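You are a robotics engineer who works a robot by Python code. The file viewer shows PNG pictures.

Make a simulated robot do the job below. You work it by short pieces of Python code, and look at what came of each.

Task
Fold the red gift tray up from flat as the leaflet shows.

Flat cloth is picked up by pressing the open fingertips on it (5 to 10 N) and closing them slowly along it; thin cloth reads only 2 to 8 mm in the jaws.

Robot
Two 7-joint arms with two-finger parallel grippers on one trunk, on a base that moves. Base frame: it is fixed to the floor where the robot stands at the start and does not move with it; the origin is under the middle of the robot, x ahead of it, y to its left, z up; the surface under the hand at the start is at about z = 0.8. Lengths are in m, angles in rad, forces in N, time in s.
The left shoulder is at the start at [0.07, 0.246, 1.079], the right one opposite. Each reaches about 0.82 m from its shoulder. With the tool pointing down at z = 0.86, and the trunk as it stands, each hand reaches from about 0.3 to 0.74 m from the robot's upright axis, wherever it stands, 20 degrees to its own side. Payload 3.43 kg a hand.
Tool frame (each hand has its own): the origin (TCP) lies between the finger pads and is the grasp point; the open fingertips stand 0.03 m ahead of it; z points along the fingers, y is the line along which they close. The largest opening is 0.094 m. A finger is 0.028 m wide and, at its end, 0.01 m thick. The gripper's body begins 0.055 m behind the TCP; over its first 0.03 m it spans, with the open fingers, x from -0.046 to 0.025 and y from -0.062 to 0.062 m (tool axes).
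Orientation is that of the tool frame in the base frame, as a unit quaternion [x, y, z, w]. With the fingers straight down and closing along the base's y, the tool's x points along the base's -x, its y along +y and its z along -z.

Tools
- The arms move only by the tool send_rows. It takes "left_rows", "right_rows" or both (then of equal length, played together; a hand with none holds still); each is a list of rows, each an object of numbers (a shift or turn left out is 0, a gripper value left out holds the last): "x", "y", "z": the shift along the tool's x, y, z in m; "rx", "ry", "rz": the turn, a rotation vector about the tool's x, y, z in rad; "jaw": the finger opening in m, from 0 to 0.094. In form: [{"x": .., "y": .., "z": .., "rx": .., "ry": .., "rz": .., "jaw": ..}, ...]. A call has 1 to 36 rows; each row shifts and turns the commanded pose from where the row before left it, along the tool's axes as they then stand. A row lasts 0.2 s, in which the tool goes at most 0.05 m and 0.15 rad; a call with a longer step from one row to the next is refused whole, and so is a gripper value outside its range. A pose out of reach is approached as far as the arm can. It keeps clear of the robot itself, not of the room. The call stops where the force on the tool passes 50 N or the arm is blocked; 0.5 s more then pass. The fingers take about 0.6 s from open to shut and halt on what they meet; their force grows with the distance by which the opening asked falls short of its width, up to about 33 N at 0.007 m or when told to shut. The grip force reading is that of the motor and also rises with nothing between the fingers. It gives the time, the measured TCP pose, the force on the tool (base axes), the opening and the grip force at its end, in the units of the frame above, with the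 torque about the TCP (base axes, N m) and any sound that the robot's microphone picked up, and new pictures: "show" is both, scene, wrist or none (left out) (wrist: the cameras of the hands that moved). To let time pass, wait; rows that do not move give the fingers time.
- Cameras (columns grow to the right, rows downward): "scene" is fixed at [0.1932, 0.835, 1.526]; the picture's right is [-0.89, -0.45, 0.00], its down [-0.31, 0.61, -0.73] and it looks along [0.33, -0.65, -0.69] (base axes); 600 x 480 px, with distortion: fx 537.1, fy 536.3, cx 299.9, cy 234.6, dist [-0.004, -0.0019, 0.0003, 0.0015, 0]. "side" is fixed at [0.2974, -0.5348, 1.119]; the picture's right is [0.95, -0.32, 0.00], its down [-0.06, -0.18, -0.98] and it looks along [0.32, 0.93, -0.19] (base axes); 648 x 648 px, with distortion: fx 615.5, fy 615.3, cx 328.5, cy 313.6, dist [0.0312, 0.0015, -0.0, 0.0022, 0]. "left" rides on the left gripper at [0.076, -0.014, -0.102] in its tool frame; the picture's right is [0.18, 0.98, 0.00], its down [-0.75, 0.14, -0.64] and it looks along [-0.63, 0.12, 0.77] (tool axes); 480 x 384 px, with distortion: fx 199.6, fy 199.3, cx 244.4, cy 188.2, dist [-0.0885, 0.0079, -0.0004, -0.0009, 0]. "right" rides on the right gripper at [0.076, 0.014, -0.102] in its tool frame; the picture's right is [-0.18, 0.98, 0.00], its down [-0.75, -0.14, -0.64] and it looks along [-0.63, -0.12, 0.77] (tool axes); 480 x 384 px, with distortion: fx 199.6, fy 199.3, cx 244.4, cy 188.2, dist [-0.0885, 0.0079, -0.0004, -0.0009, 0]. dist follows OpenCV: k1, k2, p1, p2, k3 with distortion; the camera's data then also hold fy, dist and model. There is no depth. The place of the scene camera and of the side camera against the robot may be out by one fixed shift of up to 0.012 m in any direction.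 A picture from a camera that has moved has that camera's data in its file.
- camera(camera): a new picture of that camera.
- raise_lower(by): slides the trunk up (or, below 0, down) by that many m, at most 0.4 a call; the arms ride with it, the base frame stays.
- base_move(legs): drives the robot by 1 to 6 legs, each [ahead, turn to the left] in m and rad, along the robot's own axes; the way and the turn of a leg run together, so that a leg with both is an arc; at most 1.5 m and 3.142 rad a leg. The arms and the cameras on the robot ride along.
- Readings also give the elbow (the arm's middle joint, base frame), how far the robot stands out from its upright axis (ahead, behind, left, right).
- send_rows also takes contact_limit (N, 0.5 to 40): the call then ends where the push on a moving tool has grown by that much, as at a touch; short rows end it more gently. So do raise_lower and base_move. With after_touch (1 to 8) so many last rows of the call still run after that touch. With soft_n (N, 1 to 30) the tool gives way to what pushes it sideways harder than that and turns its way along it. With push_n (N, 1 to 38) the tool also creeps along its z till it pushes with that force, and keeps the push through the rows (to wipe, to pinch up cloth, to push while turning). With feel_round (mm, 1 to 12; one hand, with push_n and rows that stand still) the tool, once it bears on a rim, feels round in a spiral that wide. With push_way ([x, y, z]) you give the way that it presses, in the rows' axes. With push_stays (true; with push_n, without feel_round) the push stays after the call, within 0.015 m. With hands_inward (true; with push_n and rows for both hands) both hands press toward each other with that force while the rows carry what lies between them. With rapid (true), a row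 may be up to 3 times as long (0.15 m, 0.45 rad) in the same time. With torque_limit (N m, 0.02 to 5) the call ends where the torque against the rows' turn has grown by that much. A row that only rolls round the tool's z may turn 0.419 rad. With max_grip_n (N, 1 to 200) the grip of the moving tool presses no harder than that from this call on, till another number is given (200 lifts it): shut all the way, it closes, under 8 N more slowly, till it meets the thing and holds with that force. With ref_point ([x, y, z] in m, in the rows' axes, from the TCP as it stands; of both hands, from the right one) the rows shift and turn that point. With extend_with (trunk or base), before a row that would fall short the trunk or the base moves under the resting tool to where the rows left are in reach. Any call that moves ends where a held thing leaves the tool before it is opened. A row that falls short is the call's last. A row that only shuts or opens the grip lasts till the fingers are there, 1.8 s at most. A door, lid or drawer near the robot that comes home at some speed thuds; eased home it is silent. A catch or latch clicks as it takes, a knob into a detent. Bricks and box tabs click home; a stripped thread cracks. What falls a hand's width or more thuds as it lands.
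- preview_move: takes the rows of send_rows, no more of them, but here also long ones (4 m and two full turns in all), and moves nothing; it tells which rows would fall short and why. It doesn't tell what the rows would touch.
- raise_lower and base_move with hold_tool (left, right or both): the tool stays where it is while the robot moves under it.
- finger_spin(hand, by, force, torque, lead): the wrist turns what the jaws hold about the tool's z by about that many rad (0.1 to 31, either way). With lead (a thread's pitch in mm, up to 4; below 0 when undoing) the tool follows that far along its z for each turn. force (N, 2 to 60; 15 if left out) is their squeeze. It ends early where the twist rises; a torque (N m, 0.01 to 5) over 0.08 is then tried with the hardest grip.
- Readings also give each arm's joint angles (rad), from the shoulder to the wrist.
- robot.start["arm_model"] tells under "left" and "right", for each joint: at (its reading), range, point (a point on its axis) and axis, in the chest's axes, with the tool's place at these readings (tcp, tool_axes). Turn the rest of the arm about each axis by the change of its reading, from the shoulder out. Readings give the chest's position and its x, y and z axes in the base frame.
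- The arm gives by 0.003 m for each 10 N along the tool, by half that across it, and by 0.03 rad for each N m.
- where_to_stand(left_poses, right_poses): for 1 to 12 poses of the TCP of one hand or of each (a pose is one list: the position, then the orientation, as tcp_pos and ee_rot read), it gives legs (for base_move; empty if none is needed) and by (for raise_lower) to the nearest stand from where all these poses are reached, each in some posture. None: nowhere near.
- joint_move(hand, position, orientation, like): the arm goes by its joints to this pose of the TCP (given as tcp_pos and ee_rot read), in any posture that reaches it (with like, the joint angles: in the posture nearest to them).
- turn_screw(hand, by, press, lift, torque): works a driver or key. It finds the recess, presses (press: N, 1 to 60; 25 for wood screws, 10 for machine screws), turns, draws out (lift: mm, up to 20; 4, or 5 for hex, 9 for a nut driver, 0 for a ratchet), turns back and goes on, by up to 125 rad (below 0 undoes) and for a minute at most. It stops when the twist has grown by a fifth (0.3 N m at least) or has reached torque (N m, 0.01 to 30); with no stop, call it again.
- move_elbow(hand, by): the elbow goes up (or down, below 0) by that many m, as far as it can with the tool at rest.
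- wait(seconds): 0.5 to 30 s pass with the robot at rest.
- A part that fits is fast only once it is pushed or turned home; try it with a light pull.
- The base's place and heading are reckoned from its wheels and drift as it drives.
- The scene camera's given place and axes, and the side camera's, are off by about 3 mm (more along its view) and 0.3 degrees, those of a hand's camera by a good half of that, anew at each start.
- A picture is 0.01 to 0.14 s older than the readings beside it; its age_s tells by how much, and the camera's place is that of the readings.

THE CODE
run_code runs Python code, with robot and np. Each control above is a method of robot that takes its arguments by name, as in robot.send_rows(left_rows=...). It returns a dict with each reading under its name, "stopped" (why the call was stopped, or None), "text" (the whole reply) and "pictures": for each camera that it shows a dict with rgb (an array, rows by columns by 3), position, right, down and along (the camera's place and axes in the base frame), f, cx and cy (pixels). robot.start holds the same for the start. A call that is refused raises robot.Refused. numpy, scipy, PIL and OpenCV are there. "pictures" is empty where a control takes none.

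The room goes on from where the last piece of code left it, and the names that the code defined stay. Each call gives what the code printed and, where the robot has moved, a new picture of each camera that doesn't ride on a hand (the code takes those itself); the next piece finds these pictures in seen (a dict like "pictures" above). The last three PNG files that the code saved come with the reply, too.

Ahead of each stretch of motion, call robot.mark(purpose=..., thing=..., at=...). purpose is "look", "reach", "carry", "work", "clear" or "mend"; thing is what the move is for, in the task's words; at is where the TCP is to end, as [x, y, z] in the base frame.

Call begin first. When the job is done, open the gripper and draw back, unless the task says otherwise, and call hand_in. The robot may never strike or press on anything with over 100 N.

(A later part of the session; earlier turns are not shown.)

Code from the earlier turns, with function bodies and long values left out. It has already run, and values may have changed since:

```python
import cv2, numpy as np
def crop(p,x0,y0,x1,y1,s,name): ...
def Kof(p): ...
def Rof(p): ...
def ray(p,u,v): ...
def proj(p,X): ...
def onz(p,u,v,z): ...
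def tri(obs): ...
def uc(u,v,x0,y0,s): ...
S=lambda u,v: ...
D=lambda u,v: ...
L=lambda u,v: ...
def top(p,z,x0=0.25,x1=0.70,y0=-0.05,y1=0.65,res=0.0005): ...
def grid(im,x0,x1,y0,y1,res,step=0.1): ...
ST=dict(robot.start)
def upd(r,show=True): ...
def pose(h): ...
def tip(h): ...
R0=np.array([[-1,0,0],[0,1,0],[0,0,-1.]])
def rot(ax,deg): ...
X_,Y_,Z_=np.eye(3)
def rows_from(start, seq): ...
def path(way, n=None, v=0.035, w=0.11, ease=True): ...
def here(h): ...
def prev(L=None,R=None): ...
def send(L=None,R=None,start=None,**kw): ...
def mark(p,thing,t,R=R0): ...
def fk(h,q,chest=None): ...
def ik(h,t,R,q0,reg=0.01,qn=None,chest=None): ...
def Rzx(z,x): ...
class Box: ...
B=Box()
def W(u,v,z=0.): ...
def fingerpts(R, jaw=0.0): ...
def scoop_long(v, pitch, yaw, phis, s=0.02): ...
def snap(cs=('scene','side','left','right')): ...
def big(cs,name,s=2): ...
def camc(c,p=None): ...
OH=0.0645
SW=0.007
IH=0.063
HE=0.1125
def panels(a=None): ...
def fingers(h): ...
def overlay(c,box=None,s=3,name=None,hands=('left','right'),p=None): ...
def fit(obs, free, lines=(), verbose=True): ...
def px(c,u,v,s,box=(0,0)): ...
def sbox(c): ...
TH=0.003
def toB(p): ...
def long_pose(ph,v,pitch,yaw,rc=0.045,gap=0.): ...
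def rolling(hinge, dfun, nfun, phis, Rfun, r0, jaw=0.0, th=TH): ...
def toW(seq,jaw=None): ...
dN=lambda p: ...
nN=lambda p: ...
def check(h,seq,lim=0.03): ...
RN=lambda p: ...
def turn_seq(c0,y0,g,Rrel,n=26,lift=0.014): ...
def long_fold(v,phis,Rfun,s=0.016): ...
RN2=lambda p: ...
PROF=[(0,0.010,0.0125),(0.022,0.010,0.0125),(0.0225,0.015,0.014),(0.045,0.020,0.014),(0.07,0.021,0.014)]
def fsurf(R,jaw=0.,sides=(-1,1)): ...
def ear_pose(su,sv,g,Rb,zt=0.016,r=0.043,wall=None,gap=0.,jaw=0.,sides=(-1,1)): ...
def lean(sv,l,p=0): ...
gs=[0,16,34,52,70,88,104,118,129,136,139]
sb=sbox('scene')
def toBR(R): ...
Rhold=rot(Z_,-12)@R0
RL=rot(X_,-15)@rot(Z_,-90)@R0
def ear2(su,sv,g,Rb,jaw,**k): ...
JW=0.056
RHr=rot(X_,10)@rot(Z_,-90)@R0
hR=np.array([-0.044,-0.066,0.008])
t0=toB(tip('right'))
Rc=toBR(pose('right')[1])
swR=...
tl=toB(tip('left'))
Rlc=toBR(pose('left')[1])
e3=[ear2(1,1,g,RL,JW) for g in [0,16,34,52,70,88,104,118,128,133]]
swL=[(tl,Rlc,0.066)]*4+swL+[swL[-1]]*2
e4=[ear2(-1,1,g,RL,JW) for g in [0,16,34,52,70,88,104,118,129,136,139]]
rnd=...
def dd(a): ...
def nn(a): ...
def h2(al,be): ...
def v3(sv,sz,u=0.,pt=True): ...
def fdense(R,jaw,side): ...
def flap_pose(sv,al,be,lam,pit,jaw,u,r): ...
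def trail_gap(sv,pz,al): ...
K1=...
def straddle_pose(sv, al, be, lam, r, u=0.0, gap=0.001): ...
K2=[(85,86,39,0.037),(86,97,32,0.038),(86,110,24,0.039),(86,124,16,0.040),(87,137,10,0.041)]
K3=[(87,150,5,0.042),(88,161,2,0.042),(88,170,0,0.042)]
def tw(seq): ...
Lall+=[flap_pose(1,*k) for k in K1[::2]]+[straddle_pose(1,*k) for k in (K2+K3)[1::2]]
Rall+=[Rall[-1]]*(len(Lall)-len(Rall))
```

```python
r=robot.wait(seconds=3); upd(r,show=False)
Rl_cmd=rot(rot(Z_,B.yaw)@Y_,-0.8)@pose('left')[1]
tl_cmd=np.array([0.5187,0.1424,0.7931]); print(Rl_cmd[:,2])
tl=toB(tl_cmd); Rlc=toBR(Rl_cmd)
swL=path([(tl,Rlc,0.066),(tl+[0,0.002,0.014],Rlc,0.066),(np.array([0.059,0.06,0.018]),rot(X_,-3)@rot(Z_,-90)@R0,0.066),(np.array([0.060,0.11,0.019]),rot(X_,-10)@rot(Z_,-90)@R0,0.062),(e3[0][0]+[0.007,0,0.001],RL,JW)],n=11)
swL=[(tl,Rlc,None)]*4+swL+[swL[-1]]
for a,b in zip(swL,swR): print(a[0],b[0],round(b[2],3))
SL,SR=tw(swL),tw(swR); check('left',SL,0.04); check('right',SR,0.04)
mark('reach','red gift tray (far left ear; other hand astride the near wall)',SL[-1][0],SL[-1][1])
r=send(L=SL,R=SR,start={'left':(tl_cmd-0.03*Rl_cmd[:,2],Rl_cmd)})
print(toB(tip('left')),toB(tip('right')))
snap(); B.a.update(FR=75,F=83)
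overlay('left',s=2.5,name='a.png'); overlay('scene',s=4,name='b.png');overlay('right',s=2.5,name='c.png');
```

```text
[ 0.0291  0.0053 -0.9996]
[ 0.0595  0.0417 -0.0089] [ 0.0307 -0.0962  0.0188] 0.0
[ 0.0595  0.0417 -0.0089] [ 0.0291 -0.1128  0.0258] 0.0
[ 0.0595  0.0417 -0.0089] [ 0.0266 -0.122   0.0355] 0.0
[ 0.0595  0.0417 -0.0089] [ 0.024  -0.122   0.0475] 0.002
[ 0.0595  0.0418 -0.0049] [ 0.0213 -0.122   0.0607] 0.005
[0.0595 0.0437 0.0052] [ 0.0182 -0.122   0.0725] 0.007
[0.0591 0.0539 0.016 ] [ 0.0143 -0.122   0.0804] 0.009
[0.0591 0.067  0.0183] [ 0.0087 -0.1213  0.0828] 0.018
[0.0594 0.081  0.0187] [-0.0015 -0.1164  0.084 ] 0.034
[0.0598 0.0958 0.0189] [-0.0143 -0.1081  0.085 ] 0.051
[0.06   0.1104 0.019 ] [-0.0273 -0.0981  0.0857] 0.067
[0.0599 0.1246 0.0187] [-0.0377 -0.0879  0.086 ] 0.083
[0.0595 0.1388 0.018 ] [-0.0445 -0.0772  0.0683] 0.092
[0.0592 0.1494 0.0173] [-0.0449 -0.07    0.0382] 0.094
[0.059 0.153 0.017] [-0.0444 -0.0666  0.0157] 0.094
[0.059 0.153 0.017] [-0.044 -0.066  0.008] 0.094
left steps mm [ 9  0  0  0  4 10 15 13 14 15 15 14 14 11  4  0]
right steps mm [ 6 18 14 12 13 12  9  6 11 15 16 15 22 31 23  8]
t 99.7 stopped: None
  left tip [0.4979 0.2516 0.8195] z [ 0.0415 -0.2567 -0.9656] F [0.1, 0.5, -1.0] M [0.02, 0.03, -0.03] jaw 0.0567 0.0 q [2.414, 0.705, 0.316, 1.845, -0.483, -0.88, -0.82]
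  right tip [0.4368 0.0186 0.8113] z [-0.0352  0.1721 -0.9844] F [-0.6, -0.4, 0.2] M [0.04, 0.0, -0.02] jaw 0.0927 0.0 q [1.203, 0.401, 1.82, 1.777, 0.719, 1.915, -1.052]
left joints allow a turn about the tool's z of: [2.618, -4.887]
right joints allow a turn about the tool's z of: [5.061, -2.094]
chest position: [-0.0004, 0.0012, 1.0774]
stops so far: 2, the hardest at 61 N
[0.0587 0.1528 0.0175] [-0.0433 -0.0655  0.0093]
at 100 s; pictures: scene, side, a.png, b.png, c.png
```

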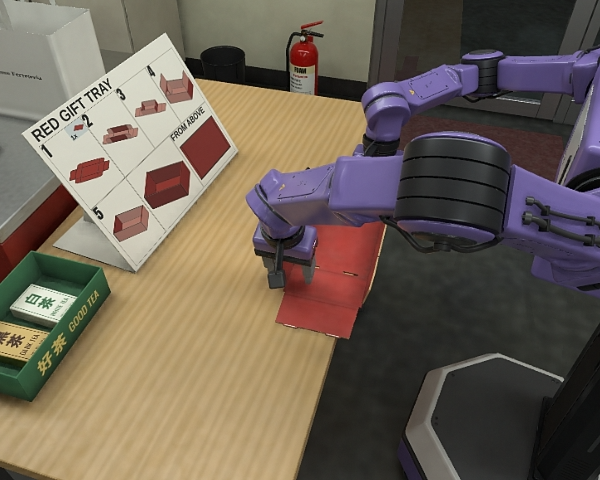

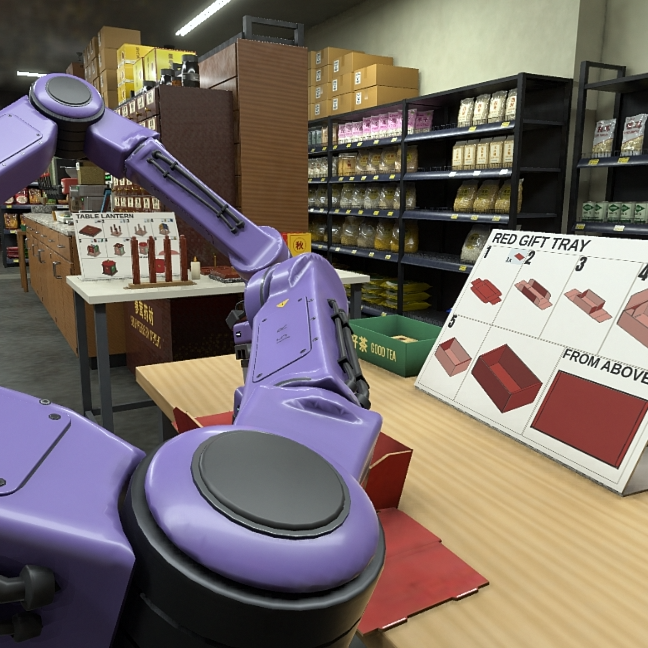

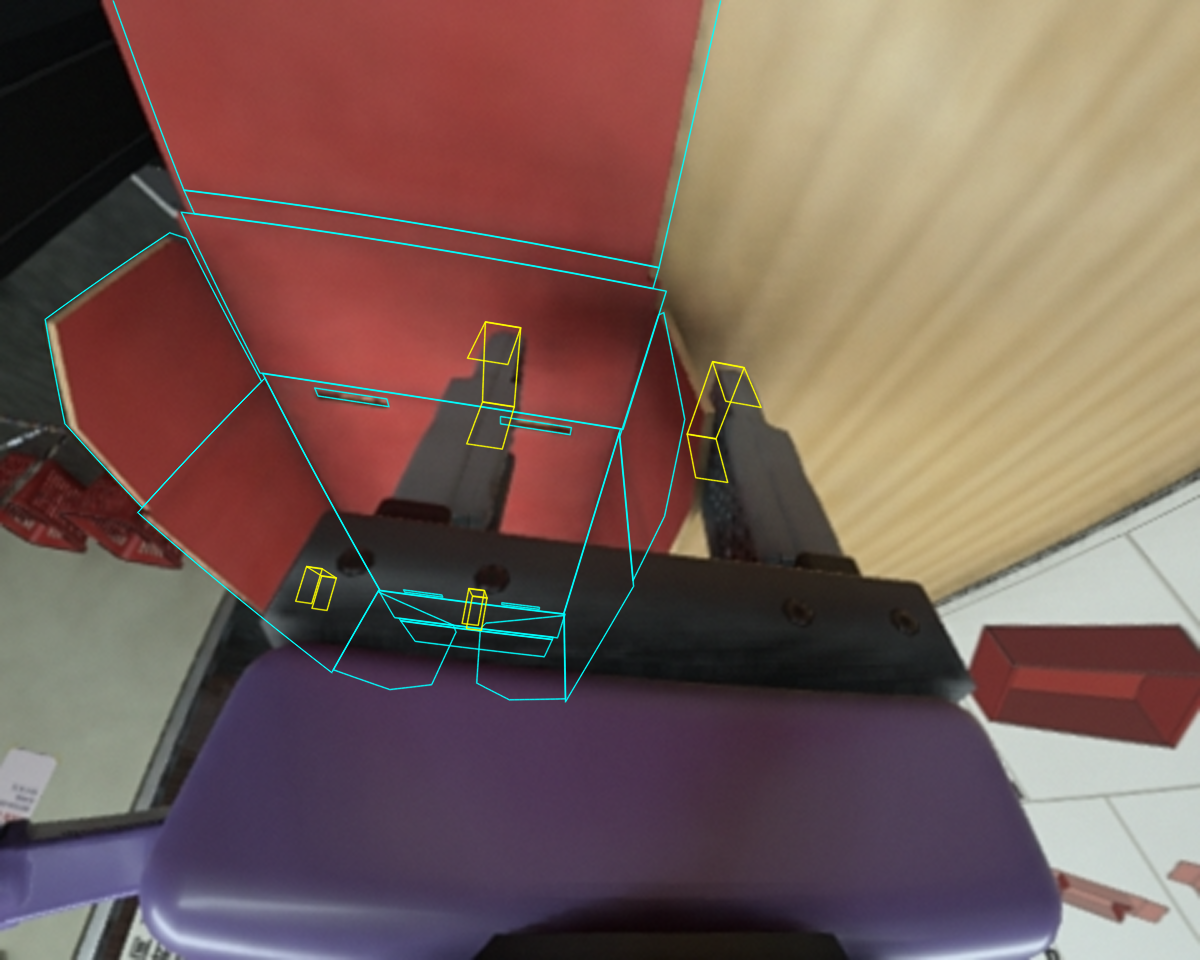

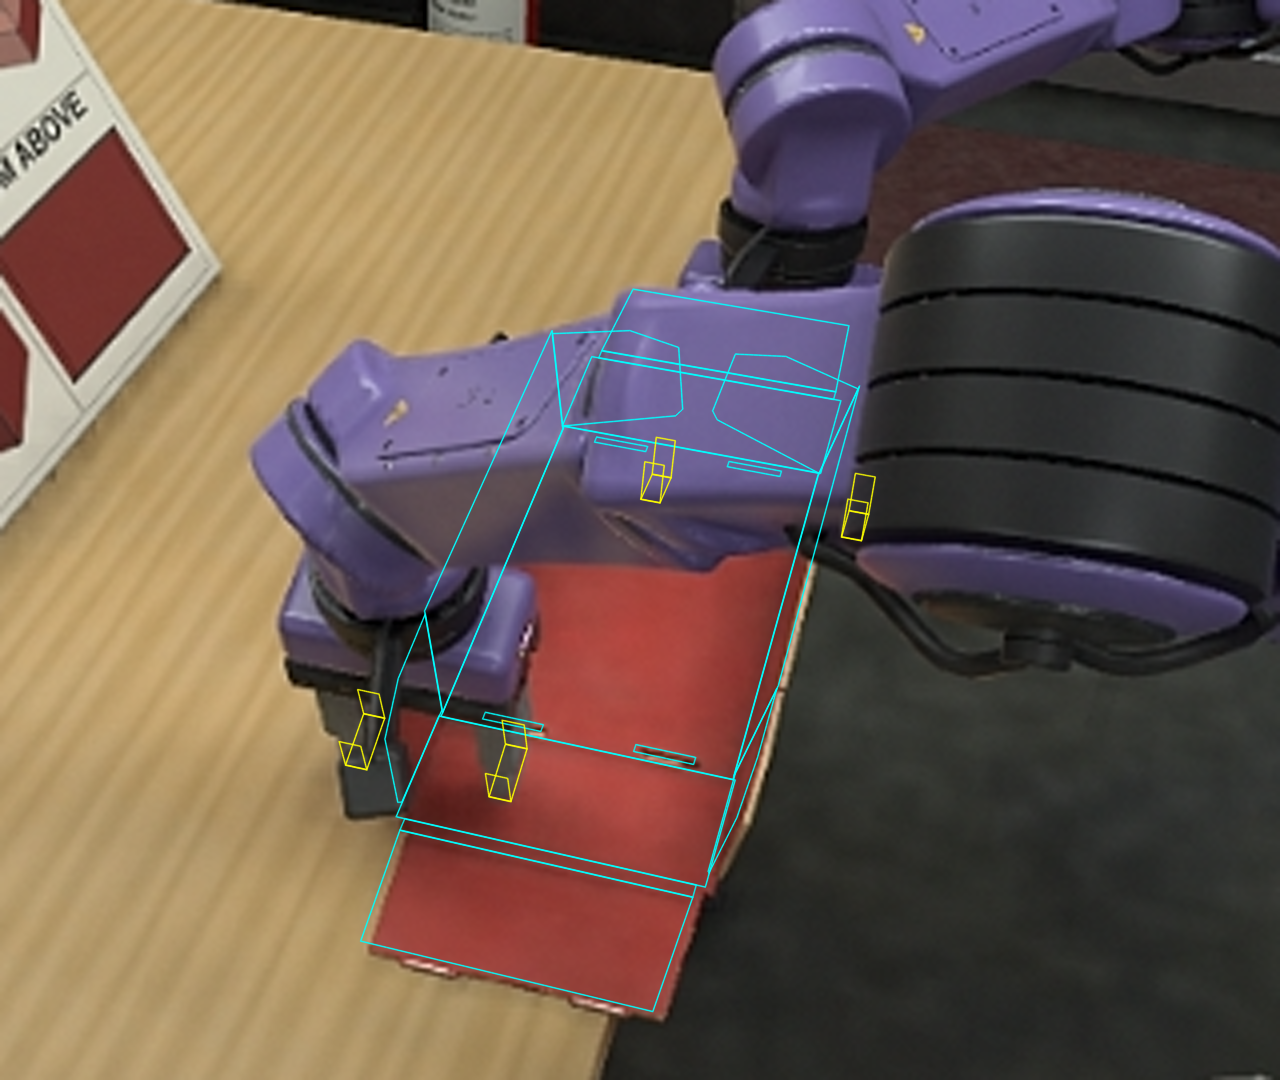

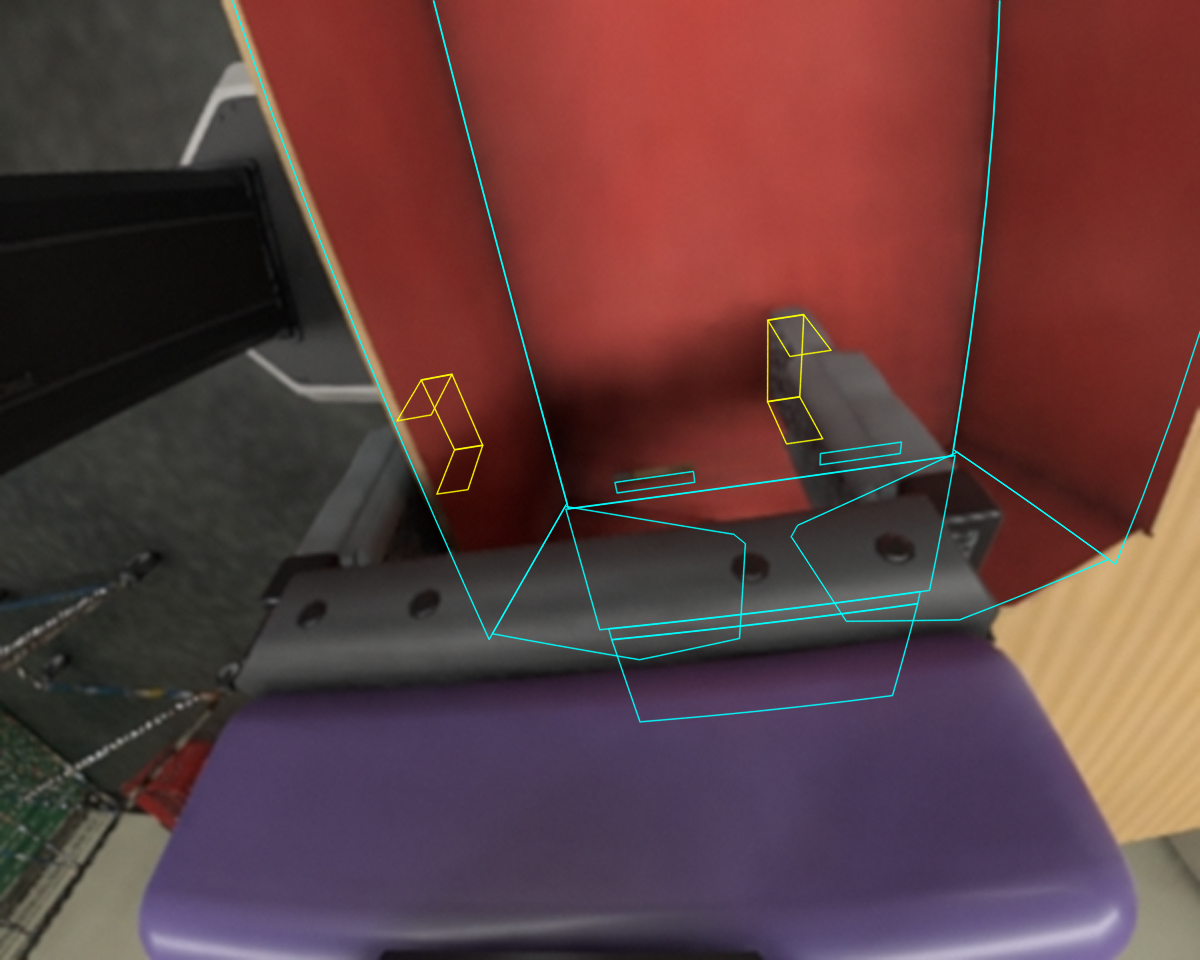

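```python
mark('work','red gift tray (hold the base down and the near wall upright)',W(-0.037,-0.066,0.002),pose('right')[1])
CMD={'right':[tip('right').copy(),pose('right')[1].copy()]}
wv=[float(a) for a in pose('right')[1].T@np.array([0,0,-1.])]
r=upd(robot.send_rows(right_rows=[{}]*5,push_n=16,push_way=wv))
du=pose('right')[1].T@(rot(Z_,B.yaw)@np.array([0.0078/3,0,0]))
rows=[dict(x=float(du[0]),y=float(du[1]),z=float(du[2]),jaw=j) for j in (0.088,0.083,0.078)]+[{},{}]
r=upd(robot.send_rows(right_rows=rows,push_n=16,push_way=wv,push_stays=True))
print(toB(tip('right')),[toB(tip('right')+c) for c in fingerpts(pose('right')[1],ST['right_grip_width'])])
snap(); B.a.update(N=87,F=77)
overlay('left',s=2.5,name='a.png');overlay('right',s=2.5,name='c.png');
```

```text
t 100.9 stopped: None
  left tip [0.4975 0.251  0.821 ] z [ 0.0415 -0.2567 -0.9656] F [0.8, 0.3, 0.3] M [0.01, -0.03, 0.04] jaw 0.0567 0.1 q [2.414, 0.705, 0.316, 1.845, -0.485, -0.88, -0.82]
  right tip [0.4369 0.0188 0.8047] z [-0.0103  0.1774 -0.9841] F [-0.2, 0.4, 13.9] M [-0.01, -0.71, 0.01] jaw 0.0926 0.1 q [1.189, 0.408, 1.81, 1.792, 0.696, 1.885, -1.033]
right joints allow a turn about the tool's z of: [5.061, -2.094]
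chest position: [-0.0001, -0.0004, 1.0762]
stops so far: 2, the hardest at 61 N
t 102.2 stopped: None
  left tip [0.4974 0.2517 0.8216] z [ 0.0425 -0.2551 -0.966 ] F [-0.4, -0.4, 0.0] M [-0.02, 0.03, 0.0] jaw 0.0567 0.0 q [2.414, 0.705, 0.316, 1.845, -0.485, -0.88, -0.82]
  right tip [0.4426 0.0199 0.8044] z [-0.0112  0.173  -0.9849] F [-5.7, -2.4, 17.2] M [-0.09, -0.57, -0.16] jaw 0.0775 0.1 q [1.197, 0.396, 1.806, 1.761, 0.703, 1.883, -1.047]
right joints allow a turn about the tool's z of: [5.061, -2.094]
chest position: [-0.0026, -0.0009, 1.076]
stops so far: 2, the hardest at 61 N
[-0.0374 -0.0652  0.0024] [array([-0.0862, -0.0783, -0.0009]), array([ 0.0113, -0.0787,  0.001 ]), array([-0.0861, -0.0517,  0.0037]), array([ 0.0113, -0.0521,  0.0056])]
at 102 s; pictures: scene, side, a.png, c.png
```

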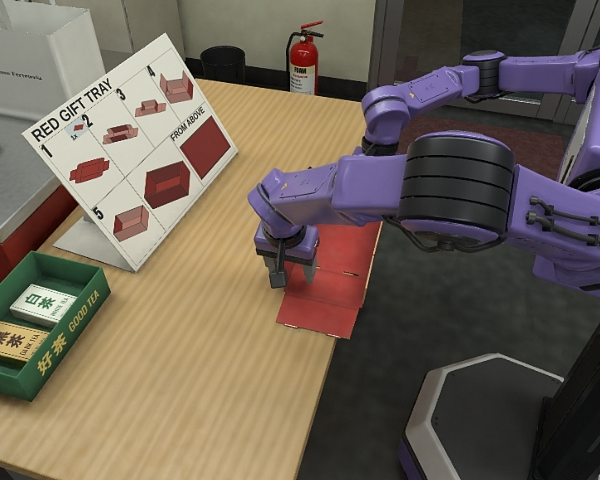

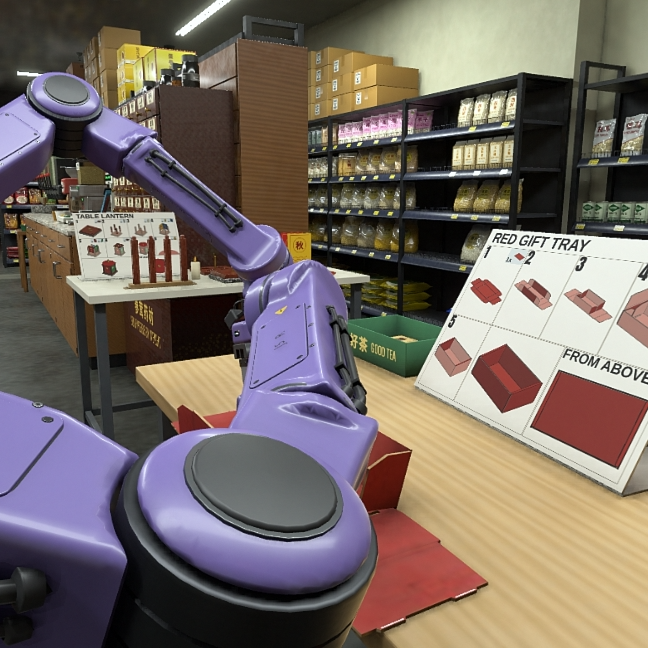

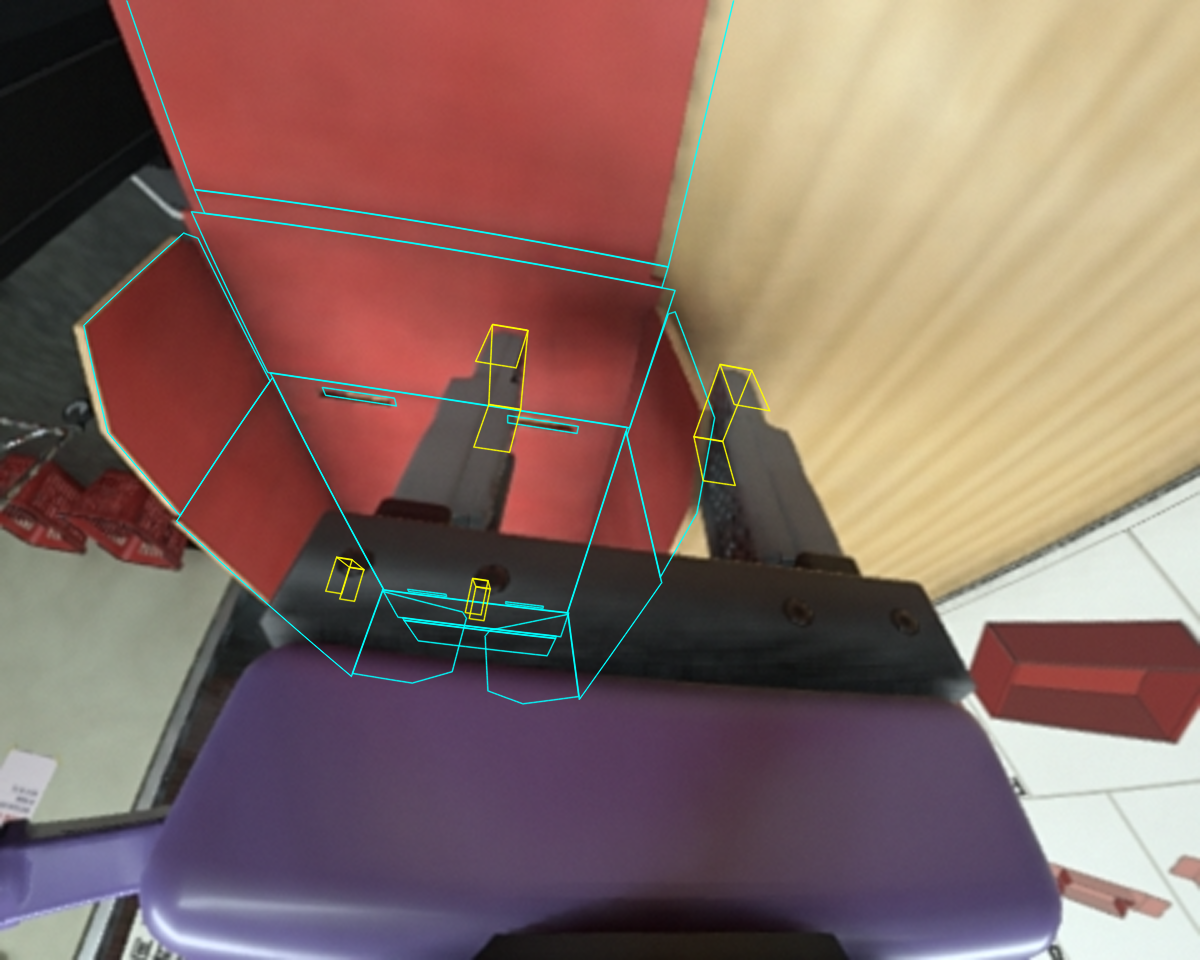

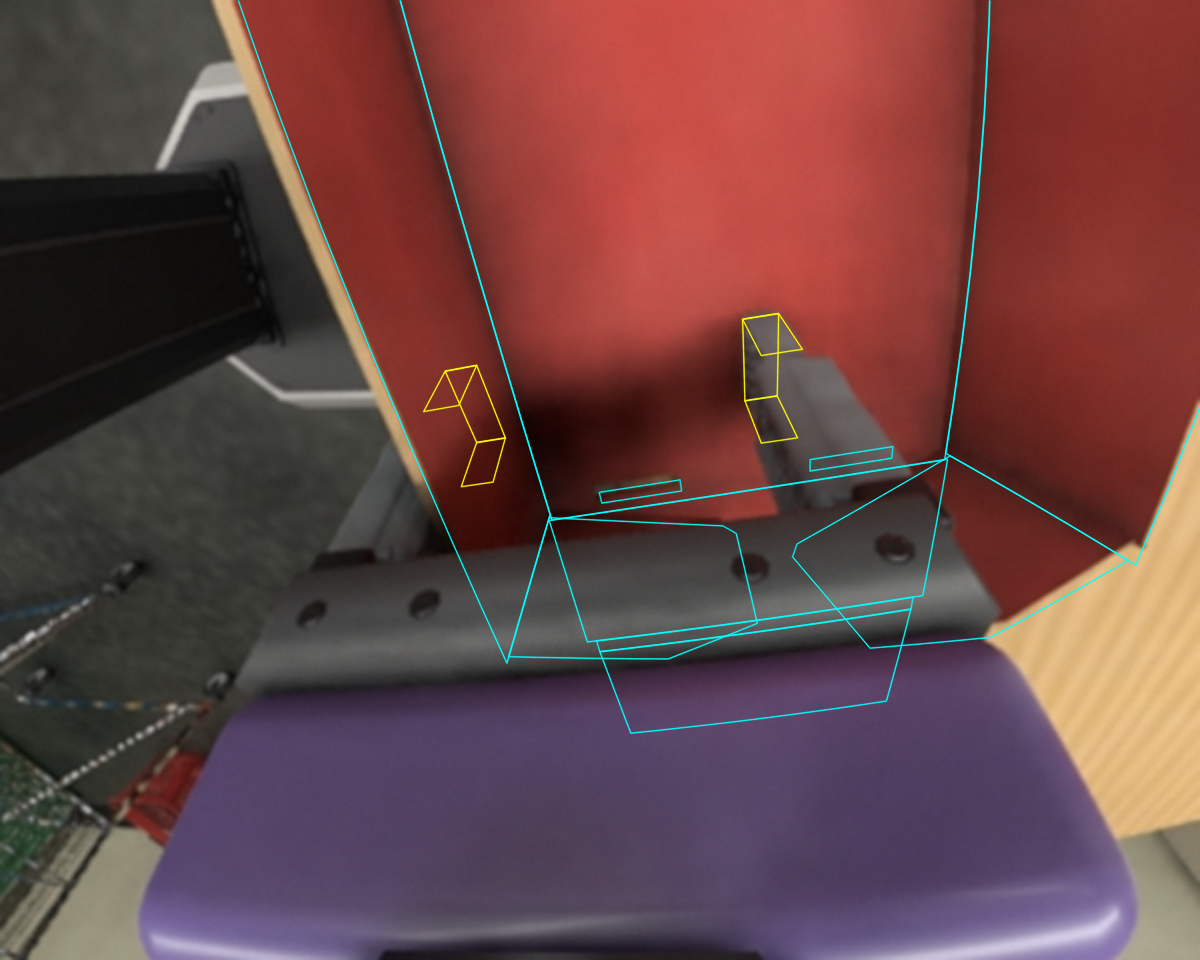

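```python
B.yaw+=0.4; B.c=B.c+rot(Z_,B.yaw)@np.array([-0.001,0,0])
g3=[6,20,36,53,70,88,104,118,128,133]
e3=[ear2(1,1,g,RL,JW,wall=np.interp(g,[0,45,90,140],[78,88,84,80])) for g in g3]
g4=[0,16,34,52,70,88,104,118,129,136,139]
e4=[ear2(-1,1,g,RL,JW,wall=88) for g in g4]
e4=[(p*[np.interp(g,[60,100],[1,0]),1,1]+[0,np.interp(g,[60,100,139],[0,0.002,0.001]),0],R) for (p,R),g in zip(e4,g4)]
rnd=path([(e3[-1][0],RL,0),(e3[-1][0]+[-0.003,0.04,0],RL,0),(np.array([-0.018,0.180,0.018]),RL,0),(np.array([-0.046,0.200,0.018]),RL,0),(np.array([-0.059,0.185,0.017]),RL,0),(np.array([-0.056,0.163,0.016]),RL,0)],n=9,ease=False)
s3=e3+[e3[-1]]+[(a,b) for a,b,c in rnd]+e4+[e4[-1]]
for a in s3: print(a[0])
S3=toW(s3); check('left',S3,0.03)
rr=prev(L=S3)
if 'every row' in rr['text']:
    mark('work','red gift tray (fold both left ears in and overbend them)',S3[-1][0],S3[-1][1])
    r=send(L=S3)
    snap(); B.a.update(FL=138,NL=138,F=78)
    overlay('left',s=2.5,name='a.png');overlay('scene',s=4,name='b.png');overlay('right',s=2.5,name='c.png');
```

```text
[0.0503 0.1545 0.016 ]
[0.0365 0.1552 0.016 ]
[0.0234 0.1532 0.016 ]
[0.0119 0.1484 0.016 ]
[0.0024 0.1398 0.016 ]
[-0.0046  0.1267  0.016 ]
[-0.0073  0.1151  0.016 ]
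[-0.0068  0.1041  0.016 ]
[-0.0046  0.096   0.016 ]
[-0.0029  0.0921  0.016 ]
[-0.0029  0.0921  0.016 ]
[-0.0037  0.1106  0.016 ]
[-0.0055  0.1289  0.016 ]
[-0.0082  0.1478  0.0165]
[-0.0126  0.1666  0.0175]
[-0.0192  0.182   0.018 ]
[-0.0343  0.1956  0.018 ]
[-0.0502  0.1983  0.0179]
[-0.059   0.1817  0.0168]
[-0.056  0.163  0.016]
[-0.046  0.153  0.016]
[-0.0355  0.1544  0.016 ]
[-0.0241  0.1535  0.016 ]
[-0.0123  0.1488  0.016 ]
[-0.0013  0.1403  0.016 ]
[0.0018 0.1281 0.016 ]
[0.     0.1169 0.016 ]
[0.     0.1055 0.016 ]
[0.     0.0962 0.016 ]
[0.     0.0905 0.016 ]
[0.     0.0884 0.016 ]
[0.     0.0884 0.016 ]
left steps mm [11 14 13 12 13 15 12 11  8  4  0 19 18 19 19 17 20 16 19 19 14 11 11 13 14 13 11 11  9  6  2  0]
every row is in reach
t 108.8 stopped: None
  left tip [0.4478 0.1822 0.8165] z [ 0.0358 -0.2433 -0.9693] F [-6.8, 14.7, 0.5] M [0.39, 0.13, -0.61] jaw 0.0562 0.1 q [2.464, 0.565, 0.342, 2.058, -0.579, -0.7, -0.635]
  right tip [0.4468 0.018  0.8032] z [-0.001   0.1625 -0.9867] F [3.0, -8.1, 14.8] M [-0.27, -0.74, -0.34] jaw 0.0787 1.0 q [1.199, 0.396, 1.805, 1.756, 0.695, 1.883, -1.038]
left joints allow a turn about the tool's z of: [2.793, -4.712]
chest position: [-0.0007, 0.0006, 1.0755]
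stops so far: 2, the hardest at 61 N
at 109 s; pictures: scene, side, a.png, b.png, c.png
```

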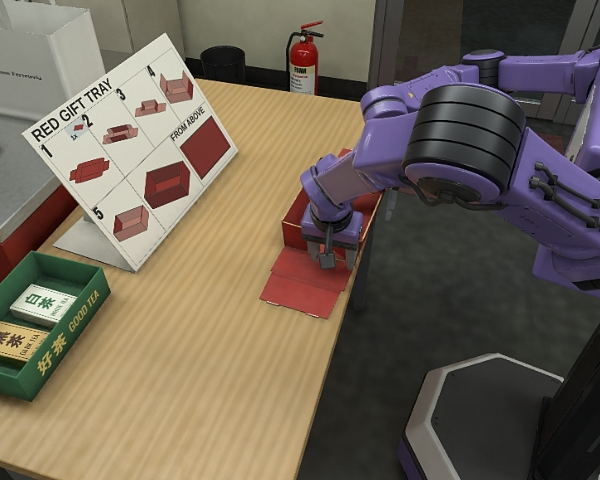

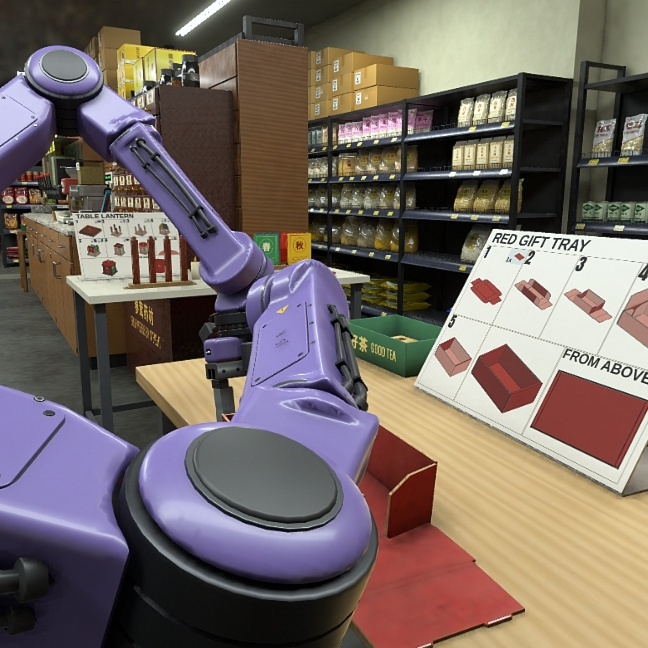

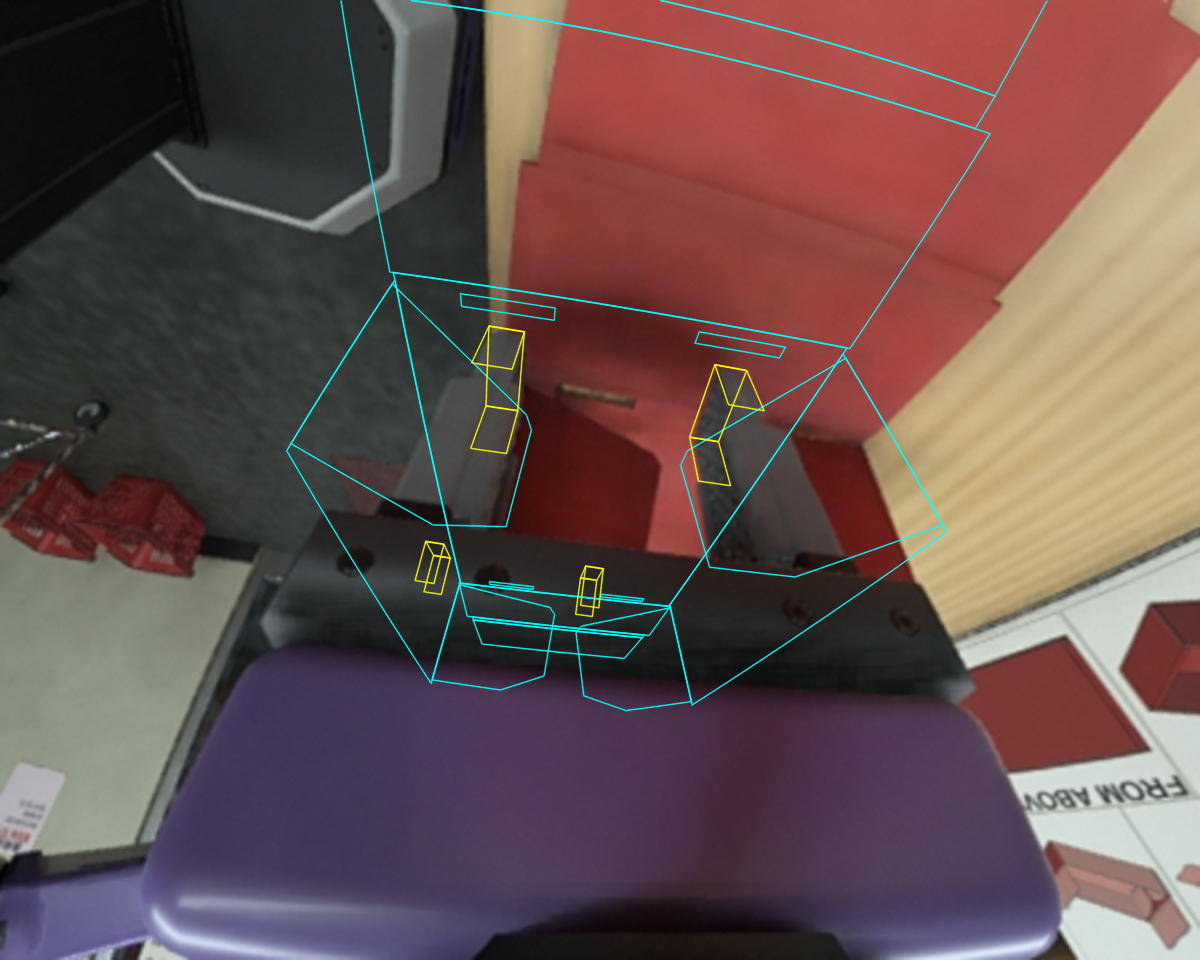

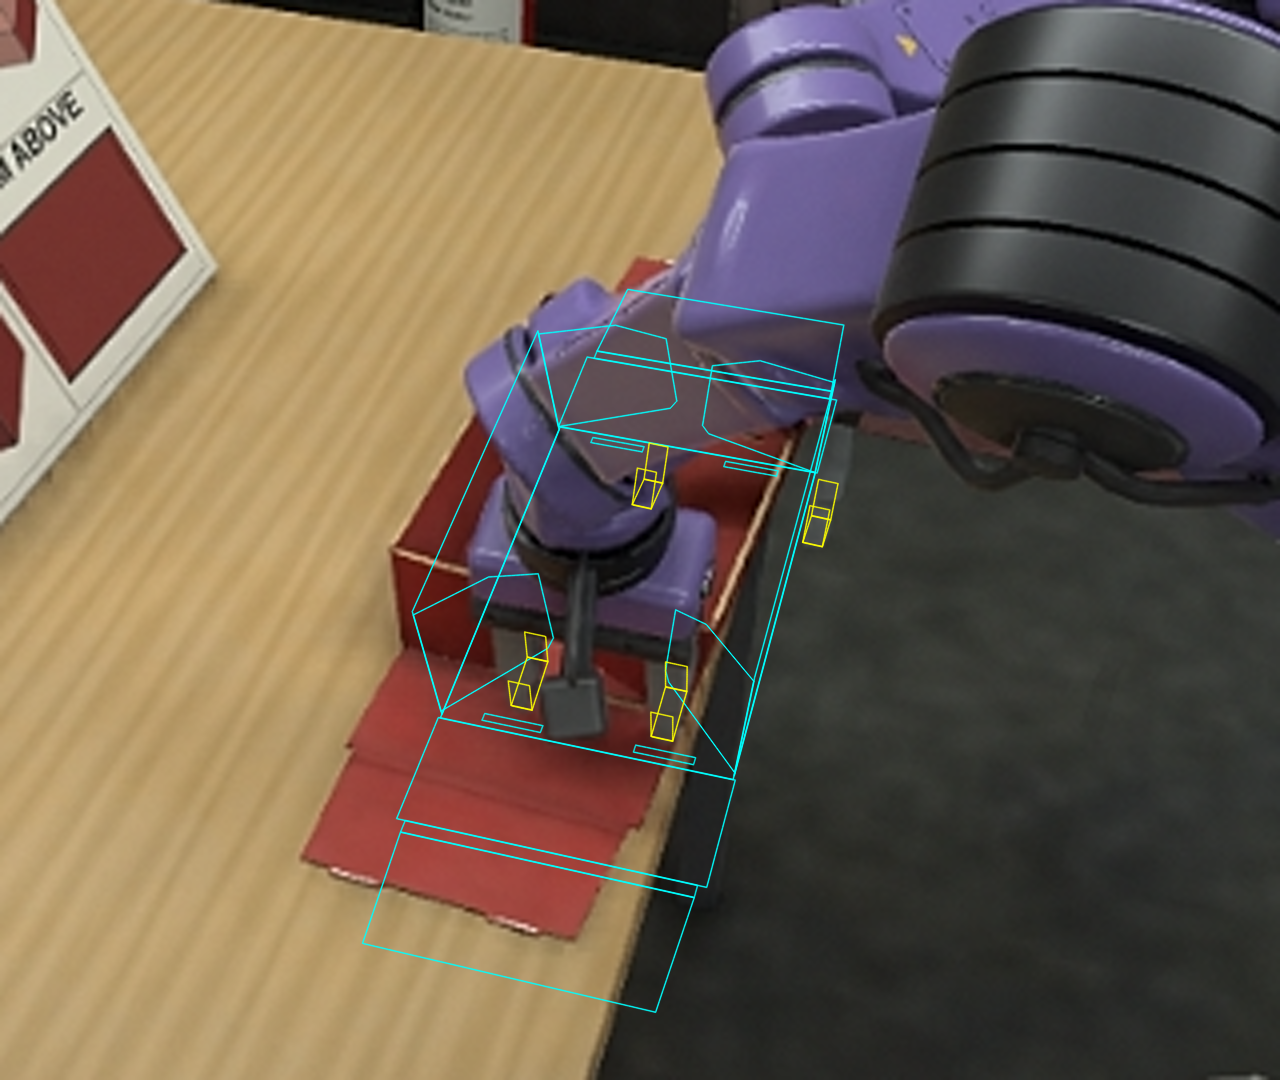

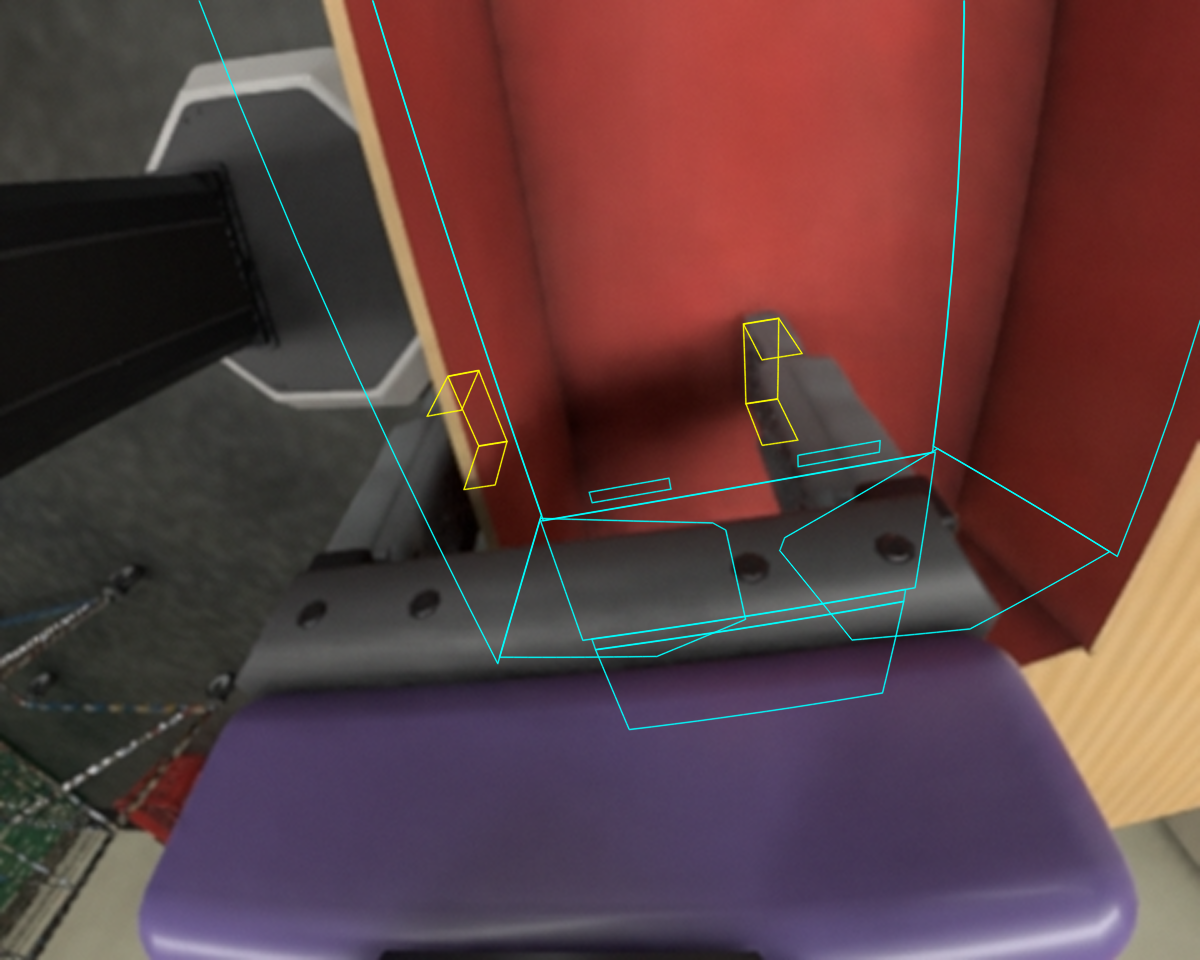

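```python
sb=sbox('scene'); Bold=(B.c.copy(),B.yaw)
fit([('scene','Li',2,*px('scene',303,858,4,sb)),('scene','Li',3,*px('scene',577,937,4,sb)),('left','L',3,*px('left',521,161,2.5)),('left','L',2,*px('left',1001,303,2.5)),('left','slotL-1','c',*px('left',596,396,2.5))],['x','y','yaw'])
fit([('scene','F',2,*px('scene',392,549,4,sb))],['F'],lines=[])
fit([],['N'],lines=[('scene','N',2,3,*px('scene',750,545,4,sb)),('right','N',2,3,*px('right',390,220,2.5))])
fit([('left','NL',2,*px('left',659,462,2.5))],['NL'])
B.a['FL']=90
overlay('left',s=2.5,name='a.png');overlay('scene',box=(240,170,400,330),s=7,name='b.png');overlay('side',box=(300,400,560,648),s=4,name='c.png');
print([toB(tip('left')+c) for c in fingerpts(pose('left')[1],0.056)]);print([toB(tip('right')+c) for c in fingerpts(pose('right')[1],0.078)])
```

```text
{'x': np.float64(496.3), 'y': np.float64(62.6), 'yaw': np.float64(7.0)} rms mm 0.59
{'F': np.float64(87.1)} rms mm 0.87
{'N': np.float64(78.2)} rms mm 0.05
{'NL': np.float64(101.5)} rms mm 1.48
[array([-0.071 ,  0.1098,  0.018 ]), array([0.0049, 0.1132, 0.0176]), array([-0.0722,  0.136 ,  0.0114]), array([0.0037, 0.1393, 0.011 ])]
[array([-0.1029, -0.0538, -0.0023]), array([-0.0051, -0.0494,  0.0003]), array([-0.1042, -0.0272,  0.0021]), array([-0.0064, -0.0228,  0.0047])]
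at 109 s; pictures: a.png, b.png, c.png
```

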